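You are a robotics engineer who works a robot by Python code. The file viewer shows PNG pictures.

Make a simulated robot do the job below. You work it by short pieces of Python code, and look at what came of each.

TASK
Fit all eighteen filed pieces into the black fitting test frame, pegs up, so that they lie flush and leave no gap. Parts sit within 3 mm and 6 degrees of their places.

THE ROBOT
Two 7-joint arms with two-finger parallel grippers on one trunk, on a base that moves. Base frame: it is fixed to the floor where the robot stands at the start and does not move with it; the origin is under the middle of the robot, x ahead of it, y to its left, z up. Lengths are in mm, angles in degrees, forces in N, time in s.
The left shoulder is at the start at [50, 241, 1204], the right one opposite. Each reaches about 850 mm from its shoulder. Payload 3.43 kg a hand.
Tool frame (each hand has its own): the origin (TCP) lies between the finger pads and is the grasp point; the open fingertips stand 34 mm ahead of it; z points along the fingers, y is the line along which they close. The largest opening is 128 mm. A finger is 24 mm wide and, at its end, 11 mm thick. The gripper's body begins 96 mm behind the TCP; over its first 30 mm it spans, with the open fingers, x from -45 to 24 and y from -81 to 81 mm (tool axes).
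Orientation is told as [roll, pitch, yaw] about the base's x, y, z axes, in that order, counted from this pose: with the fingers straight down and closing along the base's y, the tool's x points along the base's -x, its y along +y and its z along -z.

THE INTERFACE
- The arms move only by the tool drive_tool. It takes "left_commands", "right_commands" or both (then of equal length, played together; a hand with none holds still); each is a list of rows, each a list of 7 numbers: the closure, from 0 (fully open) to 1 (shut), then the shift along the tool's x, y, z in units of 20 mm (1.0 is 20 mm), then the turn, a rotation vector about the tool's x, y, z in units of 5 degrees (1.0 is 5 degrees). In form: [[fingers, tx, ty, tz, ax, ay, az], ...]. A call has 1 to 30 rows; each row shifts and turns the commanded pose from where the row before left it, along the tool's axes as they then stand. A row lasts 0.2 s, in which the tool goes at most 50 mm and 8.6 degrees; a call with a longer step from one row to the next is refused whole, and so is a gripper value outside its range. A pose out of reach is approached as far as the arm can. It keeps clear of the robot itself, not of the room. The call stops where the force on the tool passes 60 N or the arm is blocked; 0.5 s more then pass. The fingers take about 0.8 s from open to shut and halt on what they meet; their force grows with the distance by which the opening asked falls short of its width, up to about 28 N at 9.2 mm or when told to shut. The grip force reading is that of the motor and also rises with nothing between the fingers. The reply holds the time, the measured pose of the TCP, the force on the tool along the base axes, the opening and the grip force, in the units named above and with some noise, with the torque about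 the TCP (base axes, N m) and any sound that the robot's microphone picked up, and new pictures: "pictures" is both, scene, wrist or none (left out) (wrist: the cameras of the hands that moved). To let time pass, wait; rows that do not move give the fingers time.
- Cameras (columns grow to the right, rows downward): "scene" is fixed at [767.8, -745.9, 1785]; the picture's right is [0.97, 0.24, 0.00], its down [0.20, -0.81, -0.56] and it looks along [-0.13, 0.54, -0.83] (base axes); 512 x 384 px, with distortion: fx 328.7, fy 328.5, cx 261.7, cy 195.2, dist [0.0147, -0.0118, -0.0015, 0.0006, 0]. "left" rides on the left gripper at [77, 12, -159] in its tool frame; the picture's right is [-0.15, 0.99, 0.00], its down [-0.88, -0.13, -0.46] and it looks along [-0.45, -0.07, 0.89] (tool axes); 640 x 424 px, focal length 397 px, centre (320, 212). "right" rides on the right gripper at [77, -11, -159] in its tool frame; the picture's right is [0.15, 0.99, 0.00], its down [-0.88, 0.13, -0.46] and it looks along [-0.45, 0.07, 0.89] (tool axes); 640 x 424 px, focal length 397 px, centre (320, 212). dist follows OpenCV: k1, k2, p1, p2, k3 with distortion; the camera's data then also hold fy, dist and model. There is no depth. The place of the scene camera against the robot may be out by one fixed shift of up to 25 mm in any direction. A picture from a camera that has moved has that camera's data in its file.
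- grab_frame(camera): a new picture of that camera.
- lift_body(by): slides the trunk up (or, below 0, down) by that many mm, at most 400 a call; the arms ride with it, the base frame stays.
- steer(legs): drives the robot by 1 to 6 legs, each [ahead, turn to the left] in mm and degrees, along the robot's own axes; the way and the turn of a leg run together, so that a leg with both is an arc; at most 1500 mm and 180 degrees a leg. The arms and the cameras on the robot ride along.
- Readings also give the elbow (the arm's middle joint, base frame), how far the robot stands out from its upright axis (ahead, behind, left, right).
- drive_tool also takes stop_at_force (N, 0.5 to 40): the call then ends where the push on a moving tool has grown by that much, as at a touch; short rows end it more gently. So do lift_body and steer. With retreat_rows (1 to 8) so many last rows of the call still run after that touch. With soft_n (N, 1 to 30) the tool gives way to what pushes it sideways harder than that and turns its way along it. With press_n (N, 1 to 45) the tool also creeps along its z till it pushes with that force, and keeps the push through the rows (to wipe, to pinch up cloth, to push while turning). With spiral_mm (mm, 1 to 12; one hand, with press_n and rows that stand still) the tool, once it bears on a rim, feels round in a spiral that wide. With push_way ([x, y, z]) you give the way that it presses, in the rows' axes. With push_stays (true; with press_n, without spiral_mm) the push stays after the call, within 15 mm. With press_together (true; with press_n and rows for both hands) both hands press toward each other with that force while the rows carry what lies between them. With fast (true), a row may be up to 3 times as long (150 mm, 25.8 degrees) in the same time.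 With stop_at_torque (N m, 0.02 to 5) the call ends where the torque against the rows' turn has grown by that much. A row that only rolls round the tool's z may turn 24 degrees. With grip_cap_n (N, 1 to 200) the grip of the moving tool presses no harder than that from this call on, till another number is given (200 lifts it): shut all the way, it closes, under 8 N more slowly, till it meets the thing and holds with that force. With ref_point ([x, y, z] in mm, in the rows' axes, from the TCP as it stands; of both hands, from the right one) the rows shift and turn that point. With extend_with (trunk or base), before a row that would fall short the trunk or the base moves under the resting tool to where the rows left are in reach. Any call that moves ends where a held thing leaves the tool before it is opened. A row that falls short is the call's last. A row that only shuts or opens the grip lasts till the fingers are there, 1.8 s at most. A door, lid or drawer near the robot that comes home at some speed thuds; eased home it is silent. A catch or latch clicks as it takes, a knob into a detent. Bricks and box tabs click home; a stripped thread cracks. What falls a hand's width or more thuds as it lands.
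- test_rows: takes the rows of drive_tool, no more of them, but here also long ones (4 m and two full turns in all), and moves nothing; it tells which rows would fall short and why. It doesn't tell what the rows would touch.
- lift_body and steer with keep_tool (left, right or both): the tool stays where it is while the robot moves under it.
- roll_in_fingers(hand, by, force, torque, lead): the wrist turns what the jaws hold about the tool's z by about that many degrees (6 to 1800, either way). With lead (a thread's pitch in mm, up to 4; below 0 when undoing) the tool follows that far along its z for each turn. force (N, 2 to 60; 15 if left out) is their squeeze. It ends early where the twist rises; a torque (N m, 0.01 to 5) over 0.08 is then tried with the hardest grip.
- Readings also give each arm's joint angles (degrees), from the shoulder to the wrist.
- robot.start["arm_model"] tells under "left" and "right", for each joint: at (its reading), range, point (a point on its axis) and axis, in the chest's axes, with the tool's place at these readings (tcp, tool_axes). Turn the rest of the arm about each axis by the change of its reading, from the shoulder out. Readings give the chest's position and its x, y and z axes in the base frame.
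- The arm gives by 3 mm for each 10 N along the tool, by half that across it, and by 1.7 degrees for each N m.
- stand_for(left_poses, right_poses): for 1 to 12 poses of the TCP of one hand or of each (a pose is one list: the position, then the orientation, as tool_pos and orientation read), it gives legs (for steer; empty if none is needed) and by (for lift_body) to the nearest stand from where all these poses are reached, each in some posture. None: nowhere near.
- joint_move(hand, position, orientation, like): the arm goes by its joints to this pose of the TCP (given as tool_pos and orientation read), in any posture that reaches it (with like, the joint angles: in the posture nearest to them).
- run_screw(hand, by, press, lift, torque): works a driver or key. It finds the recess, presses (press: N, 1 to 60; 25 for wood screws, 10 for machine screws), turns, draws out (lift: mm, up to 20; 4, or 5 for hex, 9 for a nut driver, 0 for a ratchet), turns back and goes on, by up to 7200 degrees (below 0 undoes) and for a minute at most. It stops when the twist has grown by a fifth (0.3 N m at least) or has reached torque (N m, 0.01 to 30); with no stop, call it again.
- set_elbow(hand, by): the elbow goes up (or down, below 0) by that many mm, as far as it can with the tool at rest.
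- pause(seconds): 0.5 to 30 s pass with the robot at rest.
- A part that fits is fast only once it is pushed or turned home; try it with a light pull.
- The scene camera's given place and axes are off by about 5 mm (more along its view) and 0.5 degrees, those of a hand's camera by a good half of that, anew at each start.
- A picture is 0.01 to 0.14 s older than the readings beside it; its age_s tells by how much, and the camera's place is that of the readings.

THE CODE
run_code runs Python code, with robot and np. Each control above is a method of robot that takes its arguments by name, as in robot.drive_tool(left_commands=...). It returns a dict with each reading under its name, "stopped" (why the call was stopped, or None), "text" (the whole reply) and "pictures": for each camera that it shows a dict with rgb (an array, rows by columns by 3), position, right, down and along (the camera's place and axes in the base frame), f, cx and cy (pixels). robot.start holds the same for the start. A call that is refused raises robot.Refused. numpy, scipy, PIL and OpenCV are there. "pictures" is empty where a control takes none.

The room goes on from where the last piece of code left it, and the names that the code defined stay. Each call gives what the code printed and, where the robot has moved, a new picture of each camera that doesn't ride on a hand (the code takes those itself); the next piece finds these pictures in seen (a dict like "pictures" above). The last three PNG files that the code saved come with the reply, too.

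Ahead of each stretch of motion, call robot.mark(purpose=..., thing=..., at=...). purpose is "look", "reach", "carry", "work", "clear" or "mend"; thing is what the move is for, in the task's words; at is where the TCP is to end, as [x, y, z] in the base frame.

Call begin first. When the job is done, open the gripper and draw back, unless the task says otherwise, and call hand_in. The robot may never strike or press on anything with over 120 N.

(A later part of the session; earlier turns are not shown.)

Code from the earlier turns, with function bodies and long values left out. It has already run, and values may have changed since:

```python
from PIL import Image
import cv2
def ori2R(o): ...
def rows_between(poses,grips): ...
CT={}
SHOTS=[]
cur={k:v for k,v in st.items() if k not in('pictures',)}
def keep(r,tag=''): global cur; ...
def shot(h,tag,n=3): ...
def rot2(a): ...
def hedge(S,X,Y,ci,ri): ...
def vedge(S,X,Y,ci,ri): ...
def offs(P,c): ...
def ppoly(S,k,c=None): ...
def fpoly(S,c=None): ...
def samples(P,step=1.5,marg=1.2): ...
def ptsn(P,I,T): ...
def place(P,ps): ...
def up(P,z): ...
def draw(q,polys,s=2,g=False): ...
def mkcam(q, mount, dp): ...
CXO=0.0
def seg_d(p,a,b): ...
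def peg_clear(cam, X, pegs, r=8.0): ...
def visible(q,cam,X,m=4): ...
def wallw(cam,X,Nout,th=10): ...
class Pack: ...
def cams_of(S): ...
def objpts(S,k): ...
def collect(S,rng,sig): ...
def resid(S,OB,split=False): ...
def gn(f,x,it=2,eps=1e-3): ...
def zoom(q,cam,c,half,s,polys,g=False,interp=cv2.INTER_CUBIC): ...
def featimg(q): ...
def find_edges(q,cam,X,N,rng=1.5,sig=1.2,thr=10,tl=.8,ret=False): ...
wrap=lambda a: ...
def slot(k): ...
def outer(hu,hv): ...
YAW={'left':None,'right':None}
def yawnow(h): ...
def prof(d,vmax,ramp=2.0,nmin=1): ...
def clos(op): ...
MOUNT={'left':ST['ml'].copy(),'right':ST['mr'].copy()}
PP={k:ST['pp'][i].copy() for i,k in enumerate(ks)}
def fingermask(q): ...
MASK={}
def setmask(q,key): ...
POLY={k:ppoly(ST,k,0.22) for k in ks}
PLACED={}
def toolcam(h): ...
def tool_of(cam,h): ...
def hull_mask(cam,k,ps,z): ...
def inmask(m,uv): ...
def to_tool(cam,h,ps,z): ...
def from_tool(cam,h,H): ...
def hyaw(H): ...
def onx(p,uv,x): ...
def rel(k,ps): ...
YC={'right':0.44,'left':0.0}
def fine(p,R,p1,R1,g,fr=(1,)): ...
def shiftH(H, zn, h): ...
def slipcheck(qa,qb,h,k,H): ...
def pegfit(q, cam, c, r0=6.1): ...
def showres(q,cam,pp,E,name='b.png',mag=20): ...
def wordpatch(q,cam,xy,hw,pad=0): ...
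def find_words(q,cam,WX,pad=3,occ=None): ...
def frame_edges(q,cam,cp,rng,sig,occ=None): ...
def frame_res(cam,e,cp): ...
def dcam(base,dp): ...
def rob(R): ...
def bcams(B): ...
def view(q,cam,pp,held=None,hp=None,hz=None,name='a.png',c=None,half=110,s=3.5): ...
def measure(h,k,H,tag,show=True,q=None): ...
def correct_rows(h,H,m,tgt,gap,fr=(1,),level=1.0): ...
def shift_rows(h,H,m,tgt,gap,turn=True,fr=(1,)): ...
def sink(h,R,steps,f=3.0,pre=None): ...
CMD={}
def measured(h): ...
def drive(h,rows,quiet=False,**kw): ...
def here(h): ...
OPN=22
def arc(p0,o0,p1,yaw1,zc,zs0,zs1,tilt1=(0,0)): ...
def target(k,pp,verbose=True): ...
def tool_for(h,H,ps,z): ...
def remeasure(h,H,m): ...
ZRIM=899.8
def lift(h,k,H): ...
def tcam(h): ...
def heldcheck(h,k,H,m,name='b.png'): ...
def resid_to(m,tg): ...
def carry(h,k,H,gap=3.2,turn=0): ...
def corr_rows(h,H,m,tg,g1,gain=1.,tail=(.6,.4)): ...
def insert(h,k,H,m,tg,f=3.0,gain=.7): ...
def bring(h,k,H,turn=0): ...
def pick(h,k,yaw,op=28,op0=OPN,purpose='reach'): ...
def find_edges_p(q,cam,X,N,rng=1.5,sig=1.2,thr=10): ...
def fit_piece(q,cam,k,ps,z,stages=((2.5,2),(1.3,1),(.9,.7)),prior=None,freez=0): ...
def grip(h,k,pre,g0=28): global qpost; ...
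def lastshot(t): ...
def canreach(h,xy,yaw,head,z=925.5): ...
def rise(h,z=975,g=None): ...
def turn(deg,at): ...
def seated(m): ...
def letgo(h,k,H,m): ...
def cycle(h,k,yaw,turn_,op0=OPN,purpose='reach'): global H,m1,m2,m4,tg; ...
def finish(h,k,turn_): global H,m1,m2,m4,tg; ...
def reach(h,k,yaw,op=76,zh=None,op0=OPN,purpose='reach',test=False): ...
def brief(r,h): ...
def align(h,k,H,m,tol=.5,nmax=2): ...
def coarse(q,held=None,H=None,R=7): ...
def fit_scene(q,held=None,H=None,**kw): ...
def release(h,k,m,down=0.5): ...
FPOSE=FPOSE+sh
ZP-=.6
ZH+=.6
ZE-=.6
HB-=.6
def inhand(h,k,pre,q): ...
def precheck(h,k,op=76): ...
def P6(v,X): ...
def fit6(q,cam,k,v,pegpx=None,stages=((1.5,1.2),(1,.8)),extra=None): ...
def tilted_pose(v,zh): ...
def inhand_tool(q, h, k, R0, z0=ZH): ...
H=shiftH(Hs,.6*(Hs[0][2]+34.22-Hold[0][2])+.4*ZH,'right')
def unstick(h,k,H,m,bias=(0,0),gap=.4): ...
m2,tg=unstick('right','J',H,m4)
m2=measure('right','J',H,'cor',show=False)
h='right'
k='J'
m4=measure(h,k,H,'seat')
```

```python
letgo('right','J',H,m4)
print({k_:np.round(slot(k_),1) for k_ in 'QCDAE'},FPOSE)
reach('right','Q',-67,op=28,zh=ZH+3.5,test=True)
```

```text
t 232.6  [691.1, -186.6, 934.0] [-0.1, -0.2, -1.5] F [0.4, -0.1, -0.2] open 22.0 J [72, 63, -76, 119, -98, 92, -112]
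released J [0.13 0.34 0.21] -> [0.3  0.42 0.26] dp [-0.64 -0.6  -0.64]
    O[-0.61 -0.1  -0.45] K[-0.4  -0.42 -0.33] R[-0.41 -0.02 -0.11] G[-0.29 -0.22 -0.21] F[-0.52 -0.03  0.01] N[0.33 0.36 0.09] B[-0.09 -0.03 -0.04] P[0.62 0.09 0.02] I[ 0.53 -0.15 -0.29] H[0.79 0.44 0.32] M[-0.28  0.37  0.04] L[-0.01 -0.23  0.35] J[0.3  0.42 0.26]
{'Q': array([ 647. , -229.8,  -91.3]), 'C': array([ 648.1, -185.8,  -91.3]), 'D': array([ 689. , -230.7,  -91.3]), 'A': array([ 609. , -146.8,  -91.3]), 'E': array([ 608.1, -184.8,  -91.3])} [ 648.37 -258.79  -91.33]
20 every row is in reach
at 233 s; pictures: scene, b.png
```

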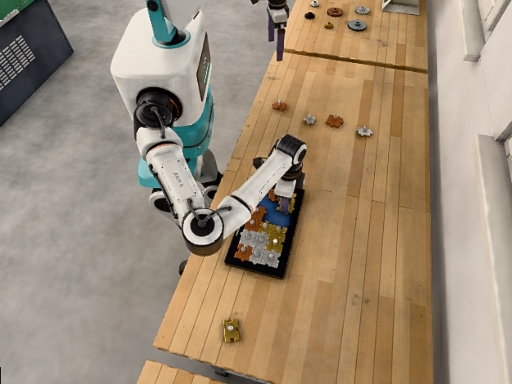

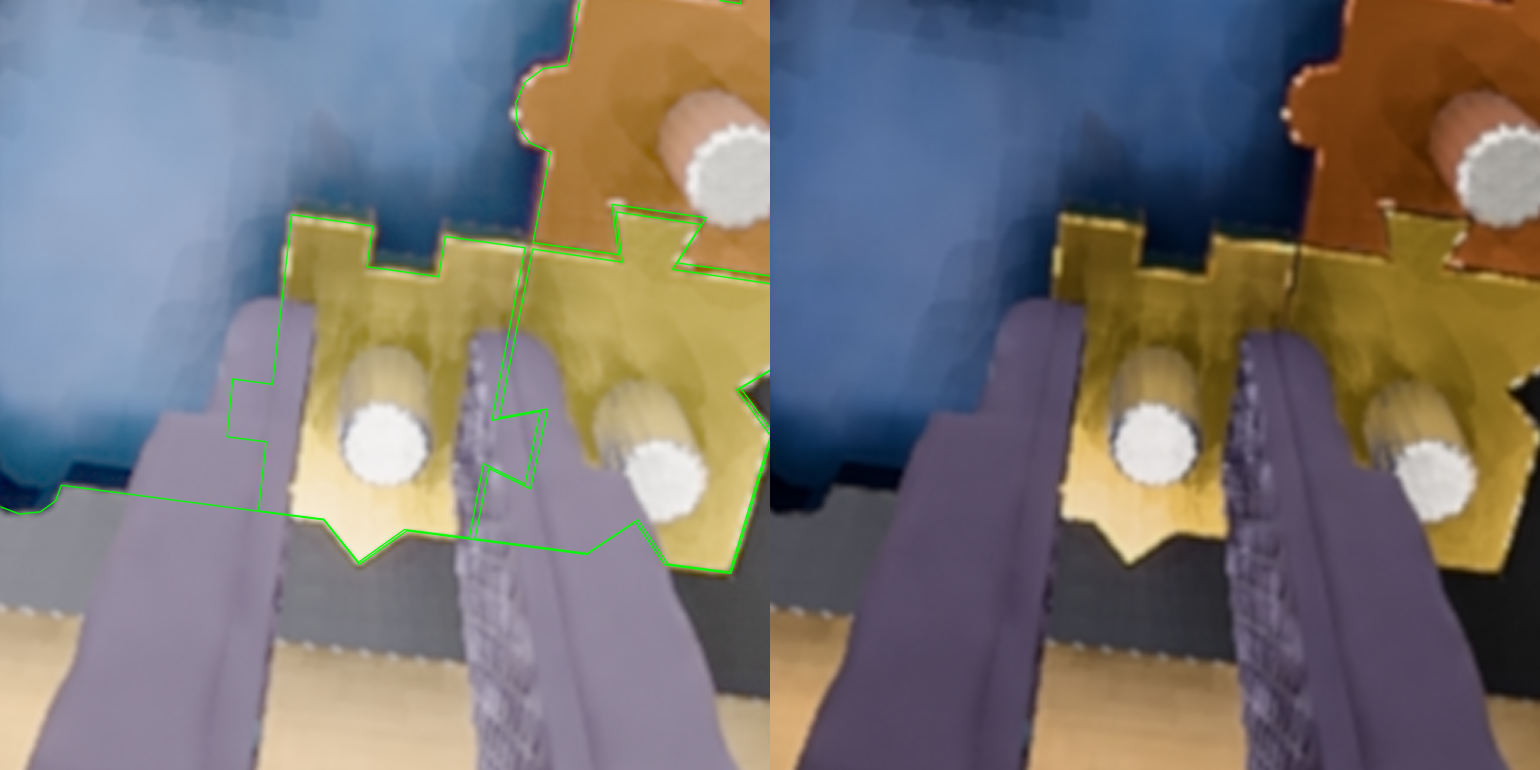

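```python
def setrel(k,e):
    s=slot(k);PLACED[k]=np.r_[s[:2]+rot2(FPOSE[2])@np.array(e[:2]),s[2]+e[2]]
setrel('P',(.1,-.1,0));setrel('H',(.2,.45,.15));setrel('I',(.15,-.25,-.22));setrel('N',(.1,.2,0))
VIA={}
def carry(h,k,H,gap=3.2,turn=0,test=False):
    p,o=here(h);T,yaw=tool_for(h,H,target(k,PLACED,False)[0],ZRIM+HB+gap)
    yaw=o[2]+turn+wrap(yaw-o[2]-turn)
    if k in VIA:
        t=np.linspace(0,1,400)[:,None];a,b=np.array(VIA[k],float)
        C=(1-t)**3*p[:2]+3*t*(1-t)**2*a+3*t*t*(1-t)*b+t**3*T[:2];S=np.r_[0,np.cumsum(np.linalg.norm(np.diff(C,axis=0),axis=1))]
        ps,a=arc([0,0,p[2]],o,[S[-1],0,T[2]+2],yaw,972,958,969.5)
        ps=[(np.r_[np.interp(x[0],S,C[:,0]),np.interp(x[0],S,C[:,1]),x[2]],R) for x,R in ps]
    else: ps,a=arc(p,o,T+[0,0,2.0],yaw,972,958,969.5)
    ps+=[(T+[0,0,dz],ps[-1][1]) for dz in (.6,0)];rows=rows_between(ps,[1]*(len(ps)-1))
    if len(rows)>30: print('rows',len(rows));return None
    tx=robot.test_rows(**{h+'_commands':rows})['text']
    if 'short' in tx or test: print(len(rows),tx,np.round([x for x,_ in ps]));return None
    robot.mark(purpose='carry',thing='filed piece',at=[float(T[0]),float(T[1]),float(ZE+H[0][2])])
    r=drive(h,rows);YAW[h]=yaw;return r
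VIA['Q']=[(770,-490),(840,-215)]
ok=cycle('right','Q',-67,-24);print(ok)
```

```text
lag [ 0.81 -0.71 -0.96] [ 0.09  0.04 -0.1 ]
t 236.8  [631.0, -580.9, 928.0] [0.0, 0.1, -67.1] F [-1.1, -0.8, 0.0] open 28.1 J [68, 108, -84, 91, -84, 76, -118]
pre [ 628.78 -581.27  -67.57] vs survey [-1.41 -1.09 -0.3 ] 106 mad 0.16 in hand [ 0.54 -1.41 36.89] -179.54 [ -0.03   0.16 -67.1 ]
   lag [ 0.1  -0.08 -0.27] [ 0.14  0.08 -0.08]
t 238.3  [629.2, -580.3, 925.8] [0.0, 0.1, -67.1] F [1.4, -0.1, 1.3] open 12.4 J [68, 108, -84, 91, -84, 75, -118]
post turned -0.19 75 mad 0.16 heights [34.49 33.51 34.2 ] in hand [-0.52 -0.41 34.15] -179.36 tilt [0.04 0.1 ]
   lag [ 0.18 -0.86 -1.5 ] [ 0.11  0.06 -0.06]
t 240.2  [629.3, -581.1, 970.5] [0.0, 0.1, -67.1] F [0.1, 0.0, -0.6] open 12.4 J [72, 109, -79, 92, -84, 84, -118]
   lag [-0.45  1.47 -0.25] [0.2  0.1  0.25]
t 244.0  [647.3, -227.8, 946.3] [-0.1, 0.2, -90.5] F [0.8, 0.4, -1.3] open 12.4 J [67, 75, -71, 129, -96, 91, -24]
hov dp [ 0.64 -0.8   0.37  0.04 -0.09 -0.03] | over rim 2.43 | held [-0.73 -0.13  0.1 ] peg moved [ 0.02 -0.15] tool [ 647.34 -228.65  945.78] [  0.01   0.26 -90.59]
   floor(40 -0.09 0.12) occl(4 0.44 0.47) outh(90 -0.16 0.18) w1(-0.03,-0.10) w2(-0.03,-0.06) w3(-0.06,-0.02) w4(-0.09,-0.01) w5(-0.10,0.01) G(25 0.01 0.06) B(24 -0.02 0.11) I(40 -0.06 0.20) H(72 0.03 0.09) M(25 -0.07 0.09) L(34 -0.03 0.08) J(70 -0.05 0.13)
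   G[-0.28 -0.27 -0.2 ] B[-0.03  0.07 -0.09] I[ 0.15 -0.22 -0.25] H[0.33 0.33 0.23] M[-0.33  0.28  0.03] L[-0.24 -0.31  0.35] J[-0.09  0.61  0.3 ]
   refit in hand [0.03 0.08 0.  ] -0.13 75 0.19
target Q [0.05 0.22 0.  ] least gap 0.18
   off by [ 0.78  0.35 -0.1 ] least gap now -0.23
t 244.7  [647.3, -229.1, 945.4] [-0.1, 0.2, -90.5] F [0.9, -0.4, -1.4] open 12.4 J [67, 75, -71, 129, -96, 91, -25]
cor dp [-0.73 -0.67 -0.11  0.06 -0.07 -0.06] | over rim 1.45 | held [0.22 0.13 0.09] peg moved [-0.17 -0.38] tool [ 647.57 -229.61  944.79] [  0.03   0.26 -90.6 ]
   floor(42 -0.01 0.16) occl(5 0.41 0.41) outh(89 -0.12 0.14) w1(-0.02,-0.11) w2(-0.03,-0.06) w3(-0.09,-0.03) w4(-0.13,-0.01) w5(-0.14,0.03) G(25 0.01 0.03) B(24 0.04 0.12) I(41 0.02 0.12) H(72 -0.01 0.08) M(24 -0.01 0.07) L(34 -0.03 0.13) J(71 -0.00 0.09)
   G[-0.27 -0.29 -0.15] B[-0.04  0.07 -0.08] I[ 0.14 -0.23 -0.14] H[0.32 0.31 0.3 ] M[-0.26  0.36  0.05] L[-0.21 -0.28  0.33] J[-0.09  0.57  0.4 ]
   off by [-0.18  0.08 -0.07] least gap now 0.22
t 247.8 stopped in row 12 (right hand): the force on the tool changed by as much as [648.2, -230.0, 932.9] [0.0, 0.1, -90.9] F [-1.4, -0.8, -0.1] open 12.4 J [65, 75, -72, 128, -98, 90, -24]
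seat dp [-0.21  0.05  0.22  0.04 -0.05 -0.09] | over rim -10.29 | held [ 0.43  0.33 -0.42] peg moved [0.09 0.06] tool [ 647.73 -229.83  933.05] [  0.1    0.27 -91.12]
   floor(42 -0.06 0.10) occl(5 0.36 0.36) outh(84 -0.12 0.14) w1(-0.10,-0.15) w2(-0.03,-0.04) w3(-0.10,-0.01) w4(-0.09,0.03) G(18 0.08 0.10) B(24 -0.01 0.05) I(40 0.06 0.11) H(72 -0.02 0.06) M(24 -0.01 0.05) L(34 0.01 0.11) J(76 -0.01 0.09)
   G[-0.28 -0.32 -0.13] B[-0.06  0.09 -0.02] I[ 0.19 -0.13 -0.25] H[0.37 0.33 0.24] M[-0.3   0.32 -0.01] L[-0.17 -0.31  0.28] J[-0.01  0.5   0.31]
SEATED
True
at 248 s; pictures: scene, c.png, b.png, a.png
```

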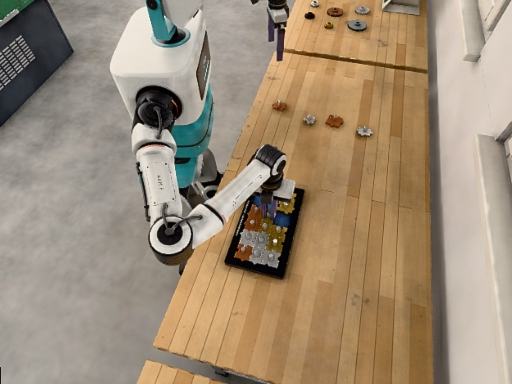

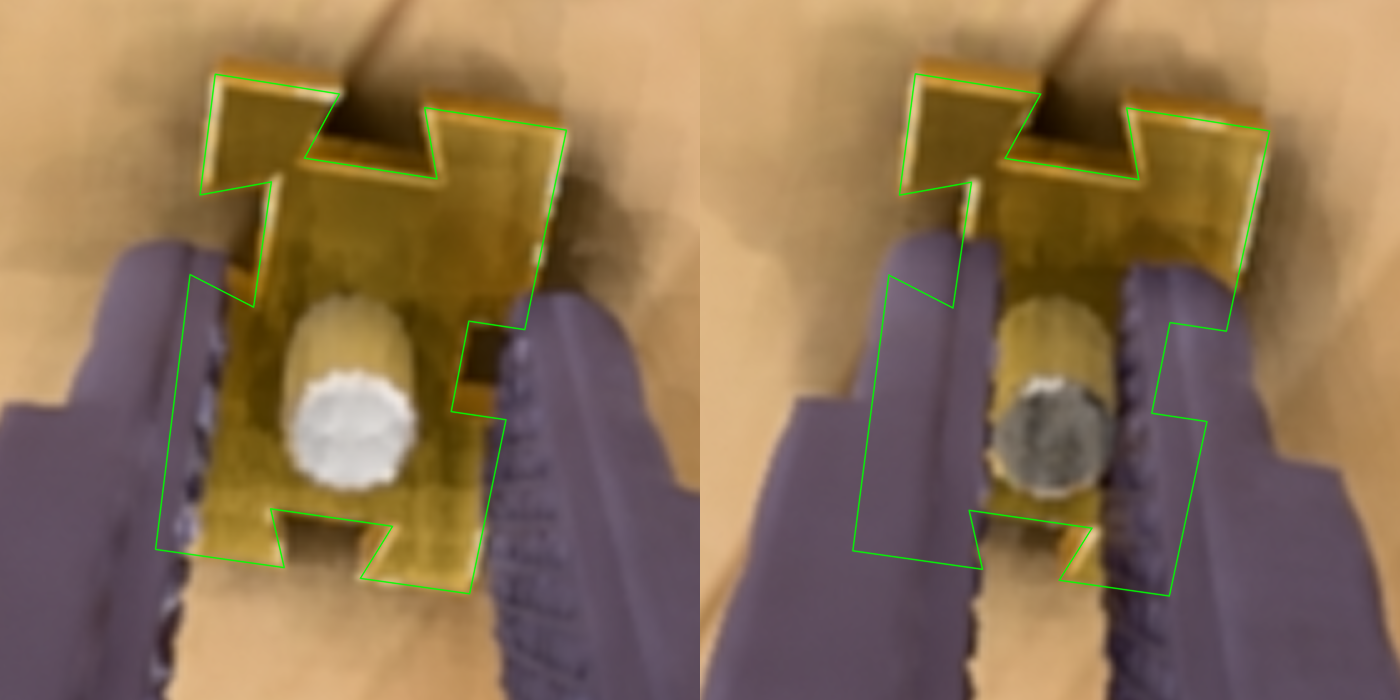

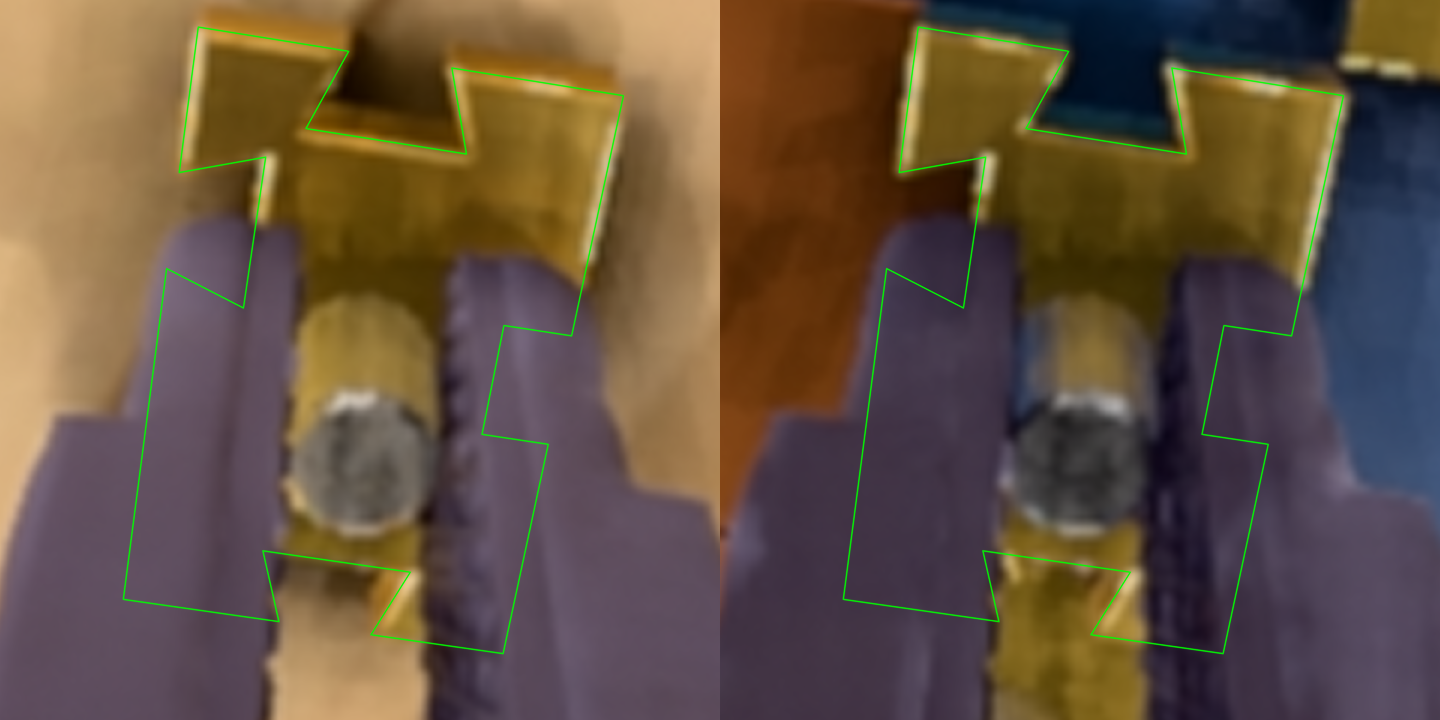

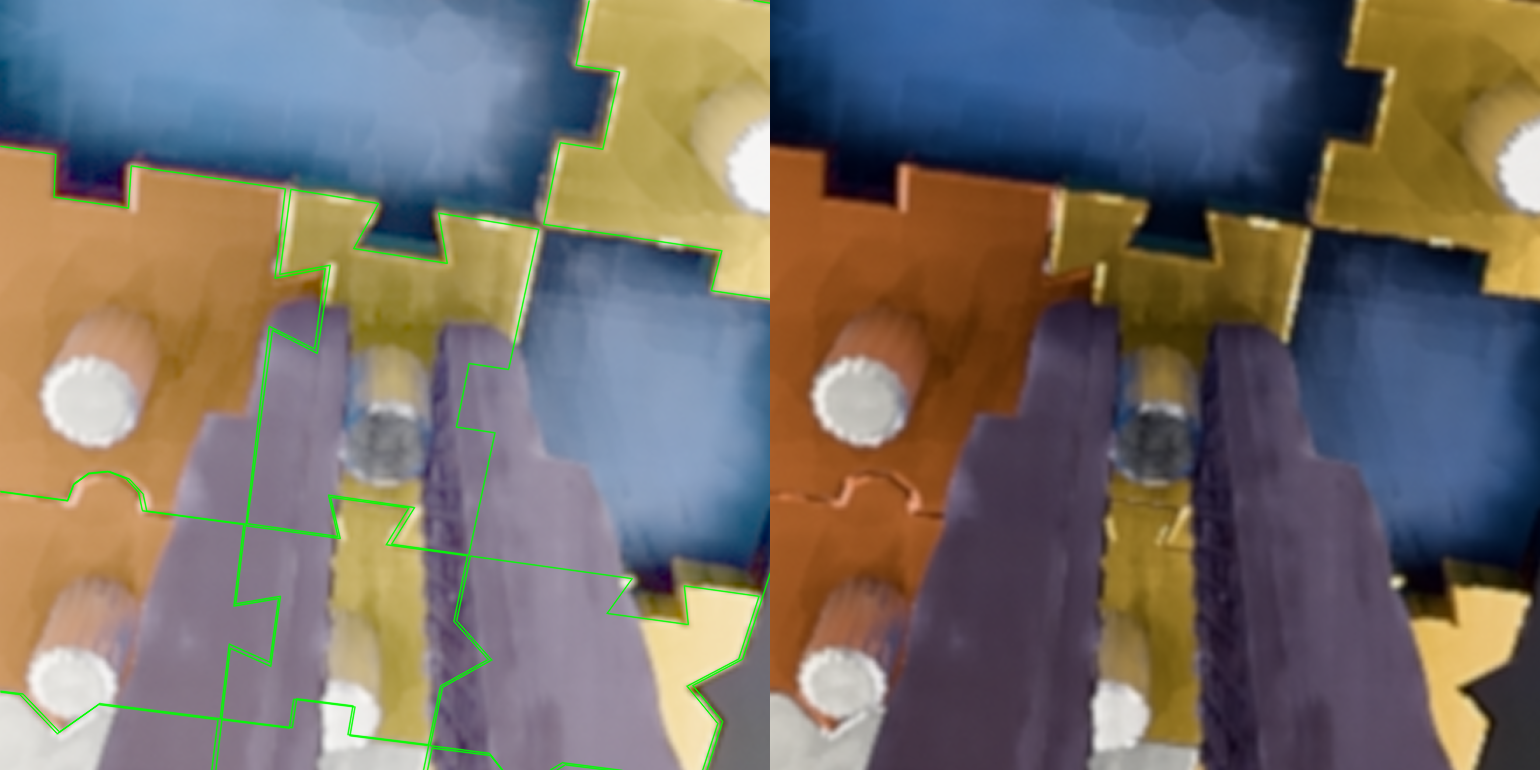

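```python
letgo('right','Q',H,m4)
print({k_:v for k_,v in cur.items() if k_ not in('pictures','text')})
BX=np.array(cur['robot x, y, heading'][:2],float);BH=cur['robot x, y, heading'][2]
def tst(h,way,head,dz=0,dx=0):
    p,o=here(h);ps=[(p,ori2R(o)),(np.r_[p[:2],975],ori2R(o))];last=(np.r_[p[:2],975],o[2])
    for (x,y,z,yaw) in way:
        t=np.r_[BX+rot2(-(head-BH))@(np.array([x-dx,y])-BX),z-dz];yw=yaw-(head-BH)
        n=max(1,int(np.ceil(abs(yw-last[1])/80)))
        for i in range(1,n+1): ps.append((last[0]+(t-last[0])*i/n,ori2R([0,0,last[1]+(yw-last[1])*i/n])))
        last=(t,yw)
    tx=robot.test_rows(**{h+'_commands':rows_between(ps,[.8]*(len(ps)-1))})['text']
    return 'ok' if 'short' not in tx else tx[:170]
DEL={k_:wrap(slot(k_)[2]-PP[k_][2]) for k_ in 'CADE'};print(DEL)
def way(k,yp):
    a=PP[k];s=slot(k);y0=yp-DEL[k]
    return [(a[0],a[1],975,y0),(a[0],a[1],925,y0),(a[0],a[1],972,y0),(s[0],s[1],972,yp),(s[0],s[1],933,yp)]
for head,dz in ((12,0),(20,0),(26,0),(26,100),(33,100),(33,160)):
    print('head',head,dz)
    for k_,yp in (('C',-91),('D',-91),('E',-91),('A',-1)):
        print('  ',k_,tst('right',way(k_,yp),head,dz))
```

```text
t 248.5  [648.3, -230.0, 932.9] [0.0, 0.1, -90.9] F [0.4, 0.1, -0.3] open 22.2 J [65, 75, -72, 128, -98, 90, -24]
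released Q [ 0.31  0.31 -0.42] -> [ 0.28  0.54 -0.44] dp [-0.24  0.13  0.27]
    O[-0.61 -0.1  -0.45] K[-0.4  -0.42 -0.33] R[-0.41 -0.02 -0.11] G[-0.3  -0.35 -0.1 ] F[-0.52 -0.03  0.01] N[0.1 0.2 0. ] B[ 0.02  0.11 -0.02] P[ 0.1 -0.1  0. ] I[ 0.2  -0.05 -0.26] H[0.38 0.31 0.28] M[-0.4   0.3  -0.01] L[-0.37 -0.34  0.23] J[-0.21  0.54  0.34] Q[ 0.28  0.54 -0.44]
{'stopped': None, 't': 248.5, 'left_tool_pos': [502.8, 492.9, 1022.5], 'left_orientation': [0.2, 0.0, 26.8], 'left_wrist_force': [-0.3, 0.6, 0.7], 'left_ft_torque': [0.0, 0.0, -0.01], 'left_opening': 127.9, 'left_gripper_force': 0.0, 'left_joint angles': [107.6, 88.0, -98.8, 115.9, -85.8, 97.9, -137.1], 'left_elbow': [213.8, 552.6, 1217.2], 'right_tool_pos': [648.3, -230.0, 932.9], 'right_orientation': [0.0, 0.1, -90.9], 'right_wrist_force': [0.4, 0.1, -0.3], 'right_ft_torque': [-0.02, 0.03, 0.0], 'right_opening': 22.2, 'right_gripper_force': 0.0, 'right_joint angles': [65.3, 74.7, -71.6, 128.4, -98.3, 89.5, -24.3], 'right_elbow': [500.7, -493.3, 1174.2], 'trunk travel left (down, up)': [-382.0, 19.0], 'robot x, y, heading': [250.9, -2.2, 12.3], 'stands out': [410.0, 280.0, 610.0, 600.0], 'chest position': [249.6, 0.8, 1210.6], 'chest axes': [[0.9781, 0.2082, 0.0], [-0.2082, 0.9781, 0.0], [0.0, 0.0, 1.0]], 'arm_model': {'left': {'at': [113.27, 33.74, -99.35, 90.39, -70.75, 93.7, -124.26], 'range': [[-66.0, 170.0], [-23.0, 147.0], [-147.0, 147.0], [2.0, 144.0], [-164.0, 164.0], [-115.0, 115.0], [-172.0, 172.0]], 'point': [[50.0, 176.8, 0.0], [50.0, 241.2, 0.0], [121.0, 292.8, 30.6], [298.2, 396.9, 103.2], [367.5, 328.8, 116.0], [482.2, 160.6, 129.3], [482.3, 160.6, 74.3]], 'axis': [[0.0, -1.0, 0.0], [-0.3951, 0.0, 0.9187], [-0.7639, -0.5555, -0.3285], [0.307, 0.135, -0.9421], [-0.5624, 0.8243, -0.0651], [0.826, 0.5636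, -0.0001], [-0.0002, 0.0005, 1.0]], 'slides': [False, False, False, False, False, False, False], 'tcp': [482.3, 160.5, -106.7], 'tool_axes': [[-1.0, -0.0009, -0.0002], [-0.0009, 1.0, -0.0005], [0.0002, -0.0005, -1.0]]}, 'right': {'at': [100.41, 43.14, -62.8, 119.44, -64.52, 114.92, -96.02], 'range': [[-66.0, 170.0], [-23.0, 147.0], [-147.0, 147.0], [2.0, 144.0], [-164.0, 164.0], [-115.0, 115.0], [-172.0, 172.0]], 'point': [[50.0, -176.7, 0.0], [50.0, -241.1, 0.0], [116.7, -304.7, 12.3], [282.8, -440.1, 52.1], [309.6, -359.1, 100.4], [329.2, -175.3, 186.6], [329.2, -175.2, 131.6]], 'axis': [[0.0, -1.0, 0.0], [0.1807, 0.0, -0.9835], [0.7177, -0.6838, 0.1319], [-0.4682, -0.3336, 0.8183], [0.0962, 0.9013, 0.4224], [-0.9944, 0.1061, 0.0001], [0.0, 0.0011, -1.0]], 'slides': [False, False, False, False, False, False, False], 'tcp': [329.2, -175.0, -49.4], 'tool_axes': [[-1.0, 0.0012, 0.0], [0.0012, 1.0, 0.0011], [0.0, 0.0011, -1.0]]}}, "left joints allow a turn about the tool's z of": [30.0, -300.0], "right joints allow a turn about the tool's z of": [190.0, -140.0], 'tag': '', 'left_mean force': [0.05, 0.78, 0.13], 'right_mean force': [0.12, 0.08, 0.07], 'stopped in row 9 (right hand)': "the force on the tool changed by as much as was asked; the commanded pose now lies on the row's line, as far along as the tool got", 'stopped in row 14 (right hand)': "the force on the tool changed by as much as was asked; the commanded pose now lies on the row's line, as far along as the tool got", 'stopped in row 8 (right hand)': 'the held thing left the tool; the commanded pose is now the measured one', 'stopped in row 11 (right hand)': "the force on the tool changed by as much as was asked; the commanded pose now lies on the row's line, as far along as the tool got", 'stopped in row 12 (right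 hand)': "the force on the tool changed by as much as was asked; the commanded pose now lies on the row's line, as far along as the tool got", 'stopped in row 6 (right hand)': "the force on the tool changed by as much as was asked; the commanded pose now lies on the row's line, as far along as the tool got"}
{'C': np.float64(-52.0106681745938), 'A': np.float64(99.56147098078225), 'D': np.float64(-78.16242700137201), 'E': np.float64(1.1428474902014614)}
head 12 0
   C right hand would fall short: row 2, 3, 4 (row 2: the arm would meet the robot's body; short by 3.0 mm and 0.0 degrees; another posture of the arm reaches the last pose; w
   D right hand would fall short: row 2, 3, 4, 5 (row 2: the arm would meet the robot's body; short by 60.0 mm and 9.0 degrees; another posture of the arm reaches the last pos
   E right hand would fall short: row 2, 3, 4, 5 (row 2: the arm is stretched; short by 116.0 mm and 0.0 degrees; another posture of the arm reaches the last pose; with extend
   A right hand would fall short: row 2, 3, 4, 5 (row 2: the arm would meet the robot's body; short by 44.0 mm and 1.0 degrees; another posture of the arm reaches the last pos
head 20 0
   C ok
   D right hand would fall short: row 2, 3, 4 (row 2: the arm would meet the robot's body; short by 14.0 mm and 2.0 degrees; another posture of the arm reaches the last pose; 
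   E right hand would fall short: row 2, 3, 4, 5 (row 2: the arm is stretched; short by 77.0 mm and 2.0 degrees; another posture of the arm reaches the last pose; with extend_
   A ok
head 26 0
   C ok
   D ok
   E right hand would fall short: row 2, 3, 4, 5, 6 (row 2: the arm is stretched; short by 49.0 mm and 2.0 degrees; the last pose is in reach with the trunk moved by -150.0 mm
   A right hand would fall short: row 6, 7 (row 6: joint 4 at its end (1 is at the shoulder); short by 44.0 mm and 10.0 degrees; the last pose is in reach with the trunk moved
head 26 100
   C ok
   D right hand would fall short: row 3 (row 3: the arm is stretched; short by 8.0 mm and 0.0 degrees; another posture of the arm reaches the last pose; with extend_with the r
   E right hand would fall short: row 2, 3, 4, 5 (row 2: the arm is stretched; short by 57.0 mm and 2.0 degrees; another posture of the arm reaches the last pose; with extend_
   A ok
head 33 100
   C ok
   D ok
   E right hand would fall short: row 2, 3, 4, 5 (row 2: the arm is stretched; short by 24.0 mm and 1.0 degrees; another posture of the arm reaches the last pose; with extend_
   A right hand would fall short: row 6 (row 6: joint 4 at its end (1 is at the shoulder); short by 58.0 mm and 13.0 degrees; another posture of the arm reaches the last pose;
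head 33 160
   C ok
   D ok
   E right hand would fall short: row 2, 3, 4 (row 2: the arm is stretched; short by 38.0 mm and 2.0 degrees; another posture of the arm reaches the last pose; with extend_wit
   A ok
at 249 s; pictures: scene, b.png
```

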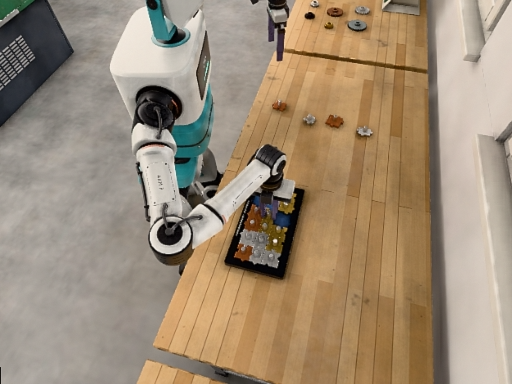

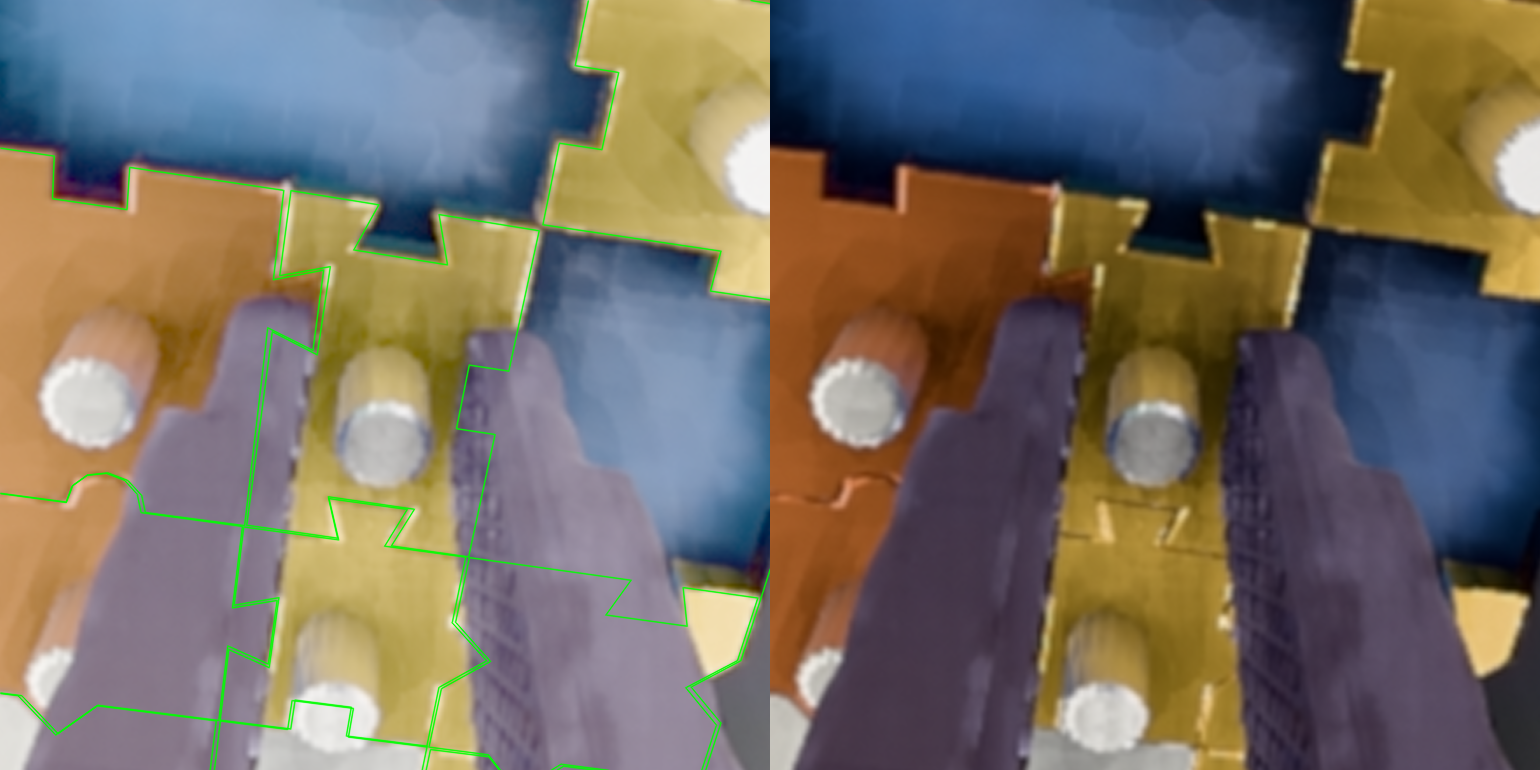

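```python
def tst2(h,way,head):
    p,o=here(h);ps=[(p,ori2R(o))];last=(p,o[2]);lab=[]
    for j,(x,y,z,yaw) in enumerate(way):
        t=np.r_[BX+rot2(-(head-BH))@(np.array([x,y])-BX),z];yw=yaw-(head-BH)
        n=max(1,int(np.ceil(abs(yw-last[1])/80)))
        for i in range(1,n+1): ps.append((last[0]+(t-last[0])*i/n,ori2R([0,0,last[1]+(yw-last[1])*i/n])));lab.append(j)
        last=(t,yw)
    tx=robot.test_rows(**{h+'_commands':rows_between(ps,[.8]*(len(ps)-1))})['text']
    if 'short' not in tx: return 'ok'
    rr=[lab[int(v)-1] for v in tx.split('short: row ')[1].split(' (')[0].split(', ')]
    return str(rr)+tx.split('(row ')[1].split(';')[0][2:].replace('the arm would meet','meet')[:36]+'/'+tx.split('short by ')[1].split(' mm')[0]
for head in (0,-4,-7,-10,-13):
    print('head',head)
    for k_,yp in (('A',179),('A',89),('C',89),('C',179),('D',89),('D',179),('D',-1),('E',89),('E',179)):
        print('  ',k_,yp,tst2('left',way(k_,yp),head))
print(MOUNT,YC,MASK.keys())
```

```text
head 0
   A 179 ok
   A 89 ok
   C 89 [3, 4] meet the robot's body/19.0
   C 179 [3, 4] meet the robot's body/19.0
   D 89 [3, 4] meet the robot's body/85.0
   D 179 [3, 4] meet the robot's body/85.0
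   D -1 [3, 4] meet the robot's body/83.0
   E 89 [3, 4] meet the robot's body/17.0
   E 179 [3, 4] meet the robot's body/19.0
head -4
   A 179 ok
   A 89 ok
   C 89 ok
   C 179 ok
   D 89 [3, 4] meet the robot's body/52.0
   D 179 [3, 4] meet the robot's body/54.0
   D -1 [3, 4] meet the robot's body/52.0
   E 89 ok
   E 179 ok
head -7
   A 179 ok
   A 89 ok
   C 89 ok
   C 179 ok
   D 89 [3, 4] meet the robot's body/31.0
   D 179 [3, 4] meet the robot's body/30.0
   D -1 [3, 4] meet the robot's body/29.0
   E 89 ok
   E 179 ok
head -10
   A 179 ok
   A 89 ok
   C 89 ok
   C 179 ok
   D 89 [3, 4] meet the robot's body/9.0
   D 179 [3, 4] meet the robot's body/9.0
   D -1 [3, 4] meet the robot's body/8.0
   E 89 ok
   E 179 ok
head -13
   A 179 [3] joint 4 at its end (1 is at the sho/217.0
   A 89 [3] joint 4 at its end (1 is at the sho/217.0
   C 89 ok
   C 179 ok
   D 89 ok
   D 179 ok
   D -1 ok
   E 89 ok
   E 179 ok
{'left': array([-1.04,  1.64,  1.4 ,  0.34,  0.02, -0.36]), 'right': array([ 0.01,  0.66, -1.32, -0.08,  0.2 , -0.1 ])} {'right': np.float64(-0.3054410993911784), 'left': 0.0} dict_keys([('right', 76), ('right', 'shut'), ('right', 26), ('right', 22), ('right', 28)])
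at 249 s; pictures: scene
```

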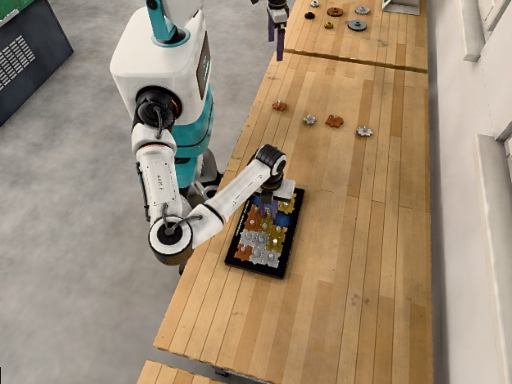

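```python
def wayv(k,yp,dx,via=None):
    w=way(k,yp)
    if via: w.insert(3,(via[0],via[1],972,w[2][3]*.7+w[3][3]*.3))
    return [(x-dx,y,z,a) for x,y,z,a in w]
for dx in (0,-12,-20):
  for head in (-11,-12,-13,-14,-15):
    print(dx,head,[tst2('left',wayv(k_,yp,dx,v),head) for k_,yp,v in (('A',179,(630,180)),('C',89,None),('D',89,None),('E',89,None))])
```

```text
0 -11 ['ok', 'ok', "[4] meet the robot's body/29.0", 'ok']
0 -12 ['ok', 'ok', 'ok', 'ok']
0 -13 ['ok', 'ok', 'ok', 'ok']
0 -14 ['[0, 2] joint 4 at its end (1 is at the sho/6.0', 'ok', 'ok', 'ok']
0 -15 ['[0, 1, 2] joint 4 at its end (1 is at the sho/9.0', 'ok', 'ok', 'ok']
-12 -11 ['ok', 'ok', "[3, 4] meet the robot's body/6.0", 'ok']
-12 -12 ['ok', 'ok', 'ok', 'ok']
-12 -13 ['ok', 'ok', 'ok', 'ok']
-12 -14 ['ok', 'ok', 'ok', 'ok']
-12 -15 ['ok', 'ok', 'ok', 'ok']
-20 -11 ['ok', 'ok', "[3, 4] meet the robot's body/9.0", 'ok']
-20 -12 ['ok', 'ok', "[4] meet the robot's body/27.0", 'ok']
-20 -13 ['ok', 'ok', 'ok', 'ok']
-20 -14 ['ok', 'ok', 'ok', 'ok']
-20 -15 ['ok', 'ok', 'ok', 'ok']
at 249 s; pictures: scene
```

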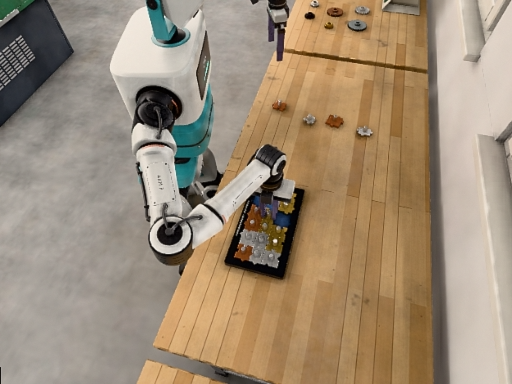

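```python
h='right';p,o=here(h);T=np.array([640,-300,1015.])
ps,a=arc(p,o,T,-75,1015,958,0);n=len(ps)-1
rows=rows_between(ps,[clos(OPN) if i<a+1 else 0 for i in range(n)])
print(n,a,np.round([x for x,_ in ps]),robot.test_rows(right_commands=rows)['text'])
robot.mark(purpose='clear',thing='filed piece',at=T.tolist())
r=drive(h,rows);YAW[h]=-75
if not r['stopped']:
    robot.mark(purpose='reach',thing='filed piece',at=[float(PP['A'][0]),float(PP['A'][1]),float(ZP+ZH)])
    r=keep(robot.steer(legs=[[-14,-25.8]]));print(r['stopped'],r['robot x, y, heading'],r['chest position'])
    for h in ('left','right'): YAW[h]+=-25.8;CMD[h]=measured(h);brief(r,h)
    BX=np.array(cur['robot x, y, heading'][:2],float);BH=cur['robot x, y, heading'][2]
    print([tst2('left',wayv(k_,yp,0,v),BH) for k_,yp,v in (('A',179,(630,180)),('C',89,None),('D',89,None),('E',89,None))])
    q=shot('left','L0',4);cam=mkcam(q,MOUNT['left'],np.zeros(6))
    Image.fromarray(q['rgb']).resize((1280,848)).save('a.png')
```

```text
8 3 [[ 648. -230.  933.]
 [ 648. -230.  937.]
 [ 648. -230.  947.]
 [ 648. -230.  965.]
 [ 647. -240.  985.]
 [ 644. -267. 1002.]
 [ 641. -292. 1012.]
 [ 640. -300. 1015.]
 [ 640. -300. 1015.]] every row is in reach
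   lag [ 0.8 -0.7  0.4] [ 0.24 -0.14 -0.1 ]
t 250.3  [640.8, -300.7, 1015.4] [0.2, 0.2, -75.1] F [0.3, 0.8, -0.2] open 127.6 J [72, 88, -63, 128, -85, 97, -53]
None [236.7, 0.2, -13.7] [235.0, 0.8, 1209.9]
t 252.3  [679.4, 331.7, 1022.6] [0.3, 0.1, 0.8] F [-0.2, 0.0, 0.2] open 127.9 J [108, 88, -99, 116, -86, 98, -137]
t 252.3  [456.2, -440.0, 1015.6] [0.1, 0.2, -101.0] F [0.0, -0.6, 0.3] open 127.6 J [72, 88, -63, 128, -85, 97, -53]
['ok', 'ok', 'ok', 'ok']
at 252 s; pictures: scene, a.png
```

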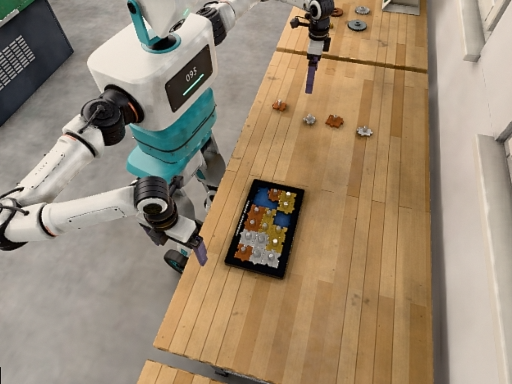

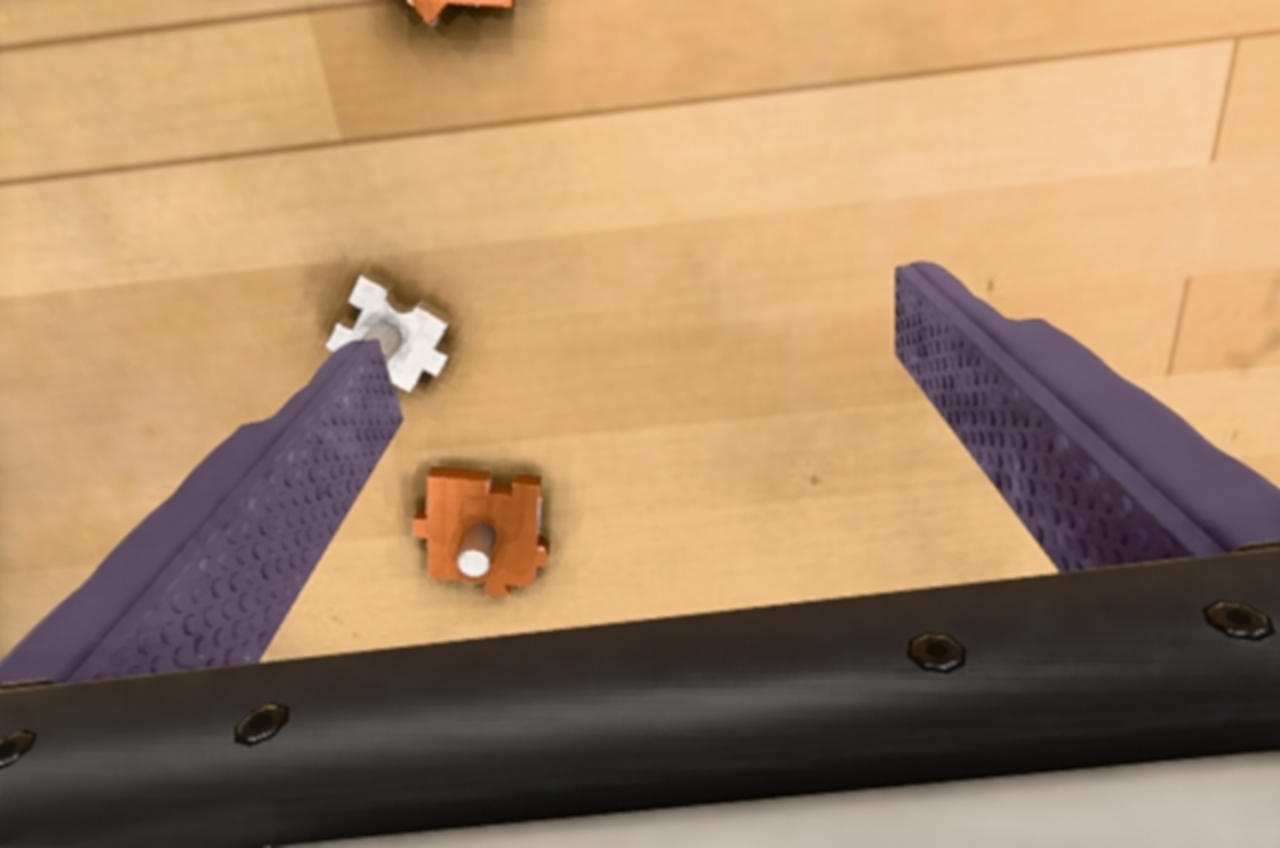

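```python
q['free']=cv2.distanceTransform(np.pad(fingermask(q),1),cv2.DIST_L2,5)[1:-1,1:-1]
for k_ in 'DC':
    ps,inf=fit_piece(q,cam,k_,PP[k_]+[.5,-.5,0],ZP,stages=((3,2),(2,1.5),(1.2,1),(.9,.7)));print(k_,ps-PP[k_],inf['n'],inf['mad'])
h='left';k='A'
PP0={k_:PP[k_].copy() for k_ in 'ACDE'}
yA=88.7-DEL['A'];print(yA)
r=reach(h,k,yA,op=28,op0=None,zh=ZH+4)
pre=precheck(h,k,28)
Image.fromarray(np.hstack([zoom(pre['q'],pre['cam'],[*pre['ps'][:2],ZP],70,5,[up(place(POLY[k],pre['ps']),ZP)]),cv2.resize(np.where((pre['q']['free']>0)[...,None],pre['q']['rgb'],pre['q']['rgb']//3),(1056,700))])).save('a.png')
```

```text
D [-0.47 -0.11 -0.22] 122 0.1628758736375493
C [-0.83  0.29 -0.31] 88 0.06943291442877306
-10.861470980782244
   lag [0.33 0.06 1.04] [-0.14 -0.18 -0.04]
t 257.0  [570.2, 285.0, 930.5] [-0.1, -0.2, -10.9] F [-0.1, -0.4, 0.8] open 27.8 J [90, 98, -100, 142, -98, 84, -133]
pre [570.58 287.06 169.08] vs survey [ 0.71  2.12 -0.03] 78 mad 0.30 in hand [ 0.49  1.91 38.71] 0.06 [ -0.09  -0.25 -10.86]
at 257 s; pictures: scene, a.png
```

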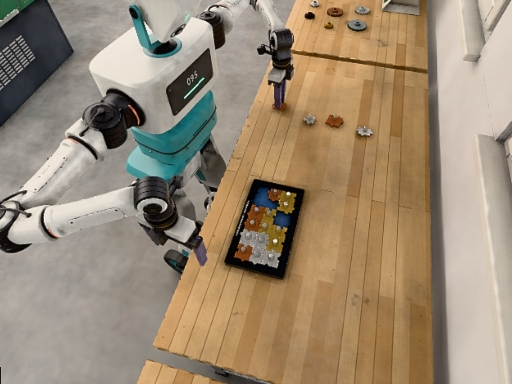

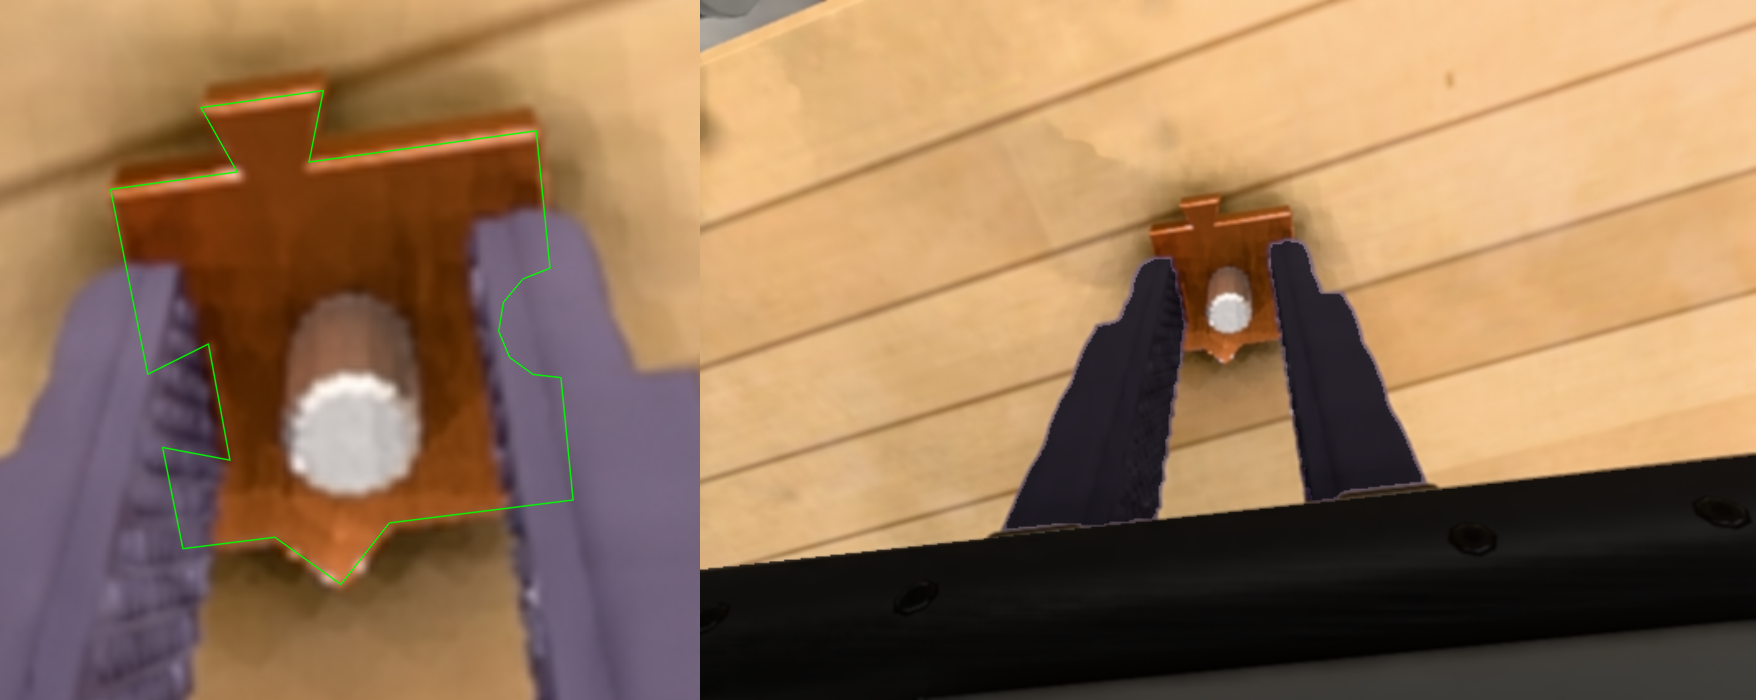

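```python
qR=shot('right','R0',6);qL=[s for s in SHOTS if s['tag']=='L0'][-1]
print(CT,qL['f'],qR['f'],qL['cx'],qR['cx'],CXO)
a=cv2.resize(qR['rgb'],None,fx=2,fy=2,interpolation=cv2.INTER_CUBIC);b=cv2.resize(qL['rgb'][:,::-1],None,fx=2,fy=2,interpolation=cv2.INTER_CUBIC)
Image.fromarray(np.vstack([a[200:],b[200:]])).save('a.png')
```

```text
{'left': (array([  76.84,   11.45, -159.56]), array([[-0.15, -0.88, -0.45],
       [ 0.99, -0.13, -0.07],
       [ 0.  , -0.46,  0.89]])), 'right': (array([  76.82,  -12.17, -158.49]), array([[ 0.15, -0.88, -0.45],
       [ 0.99,  0.13,  0.07],
       [ 0.  , -0.46,  0.89]]))} 396.6 396.6 320.0 320.0 0.0
at 257 s; pictures: a.png
```

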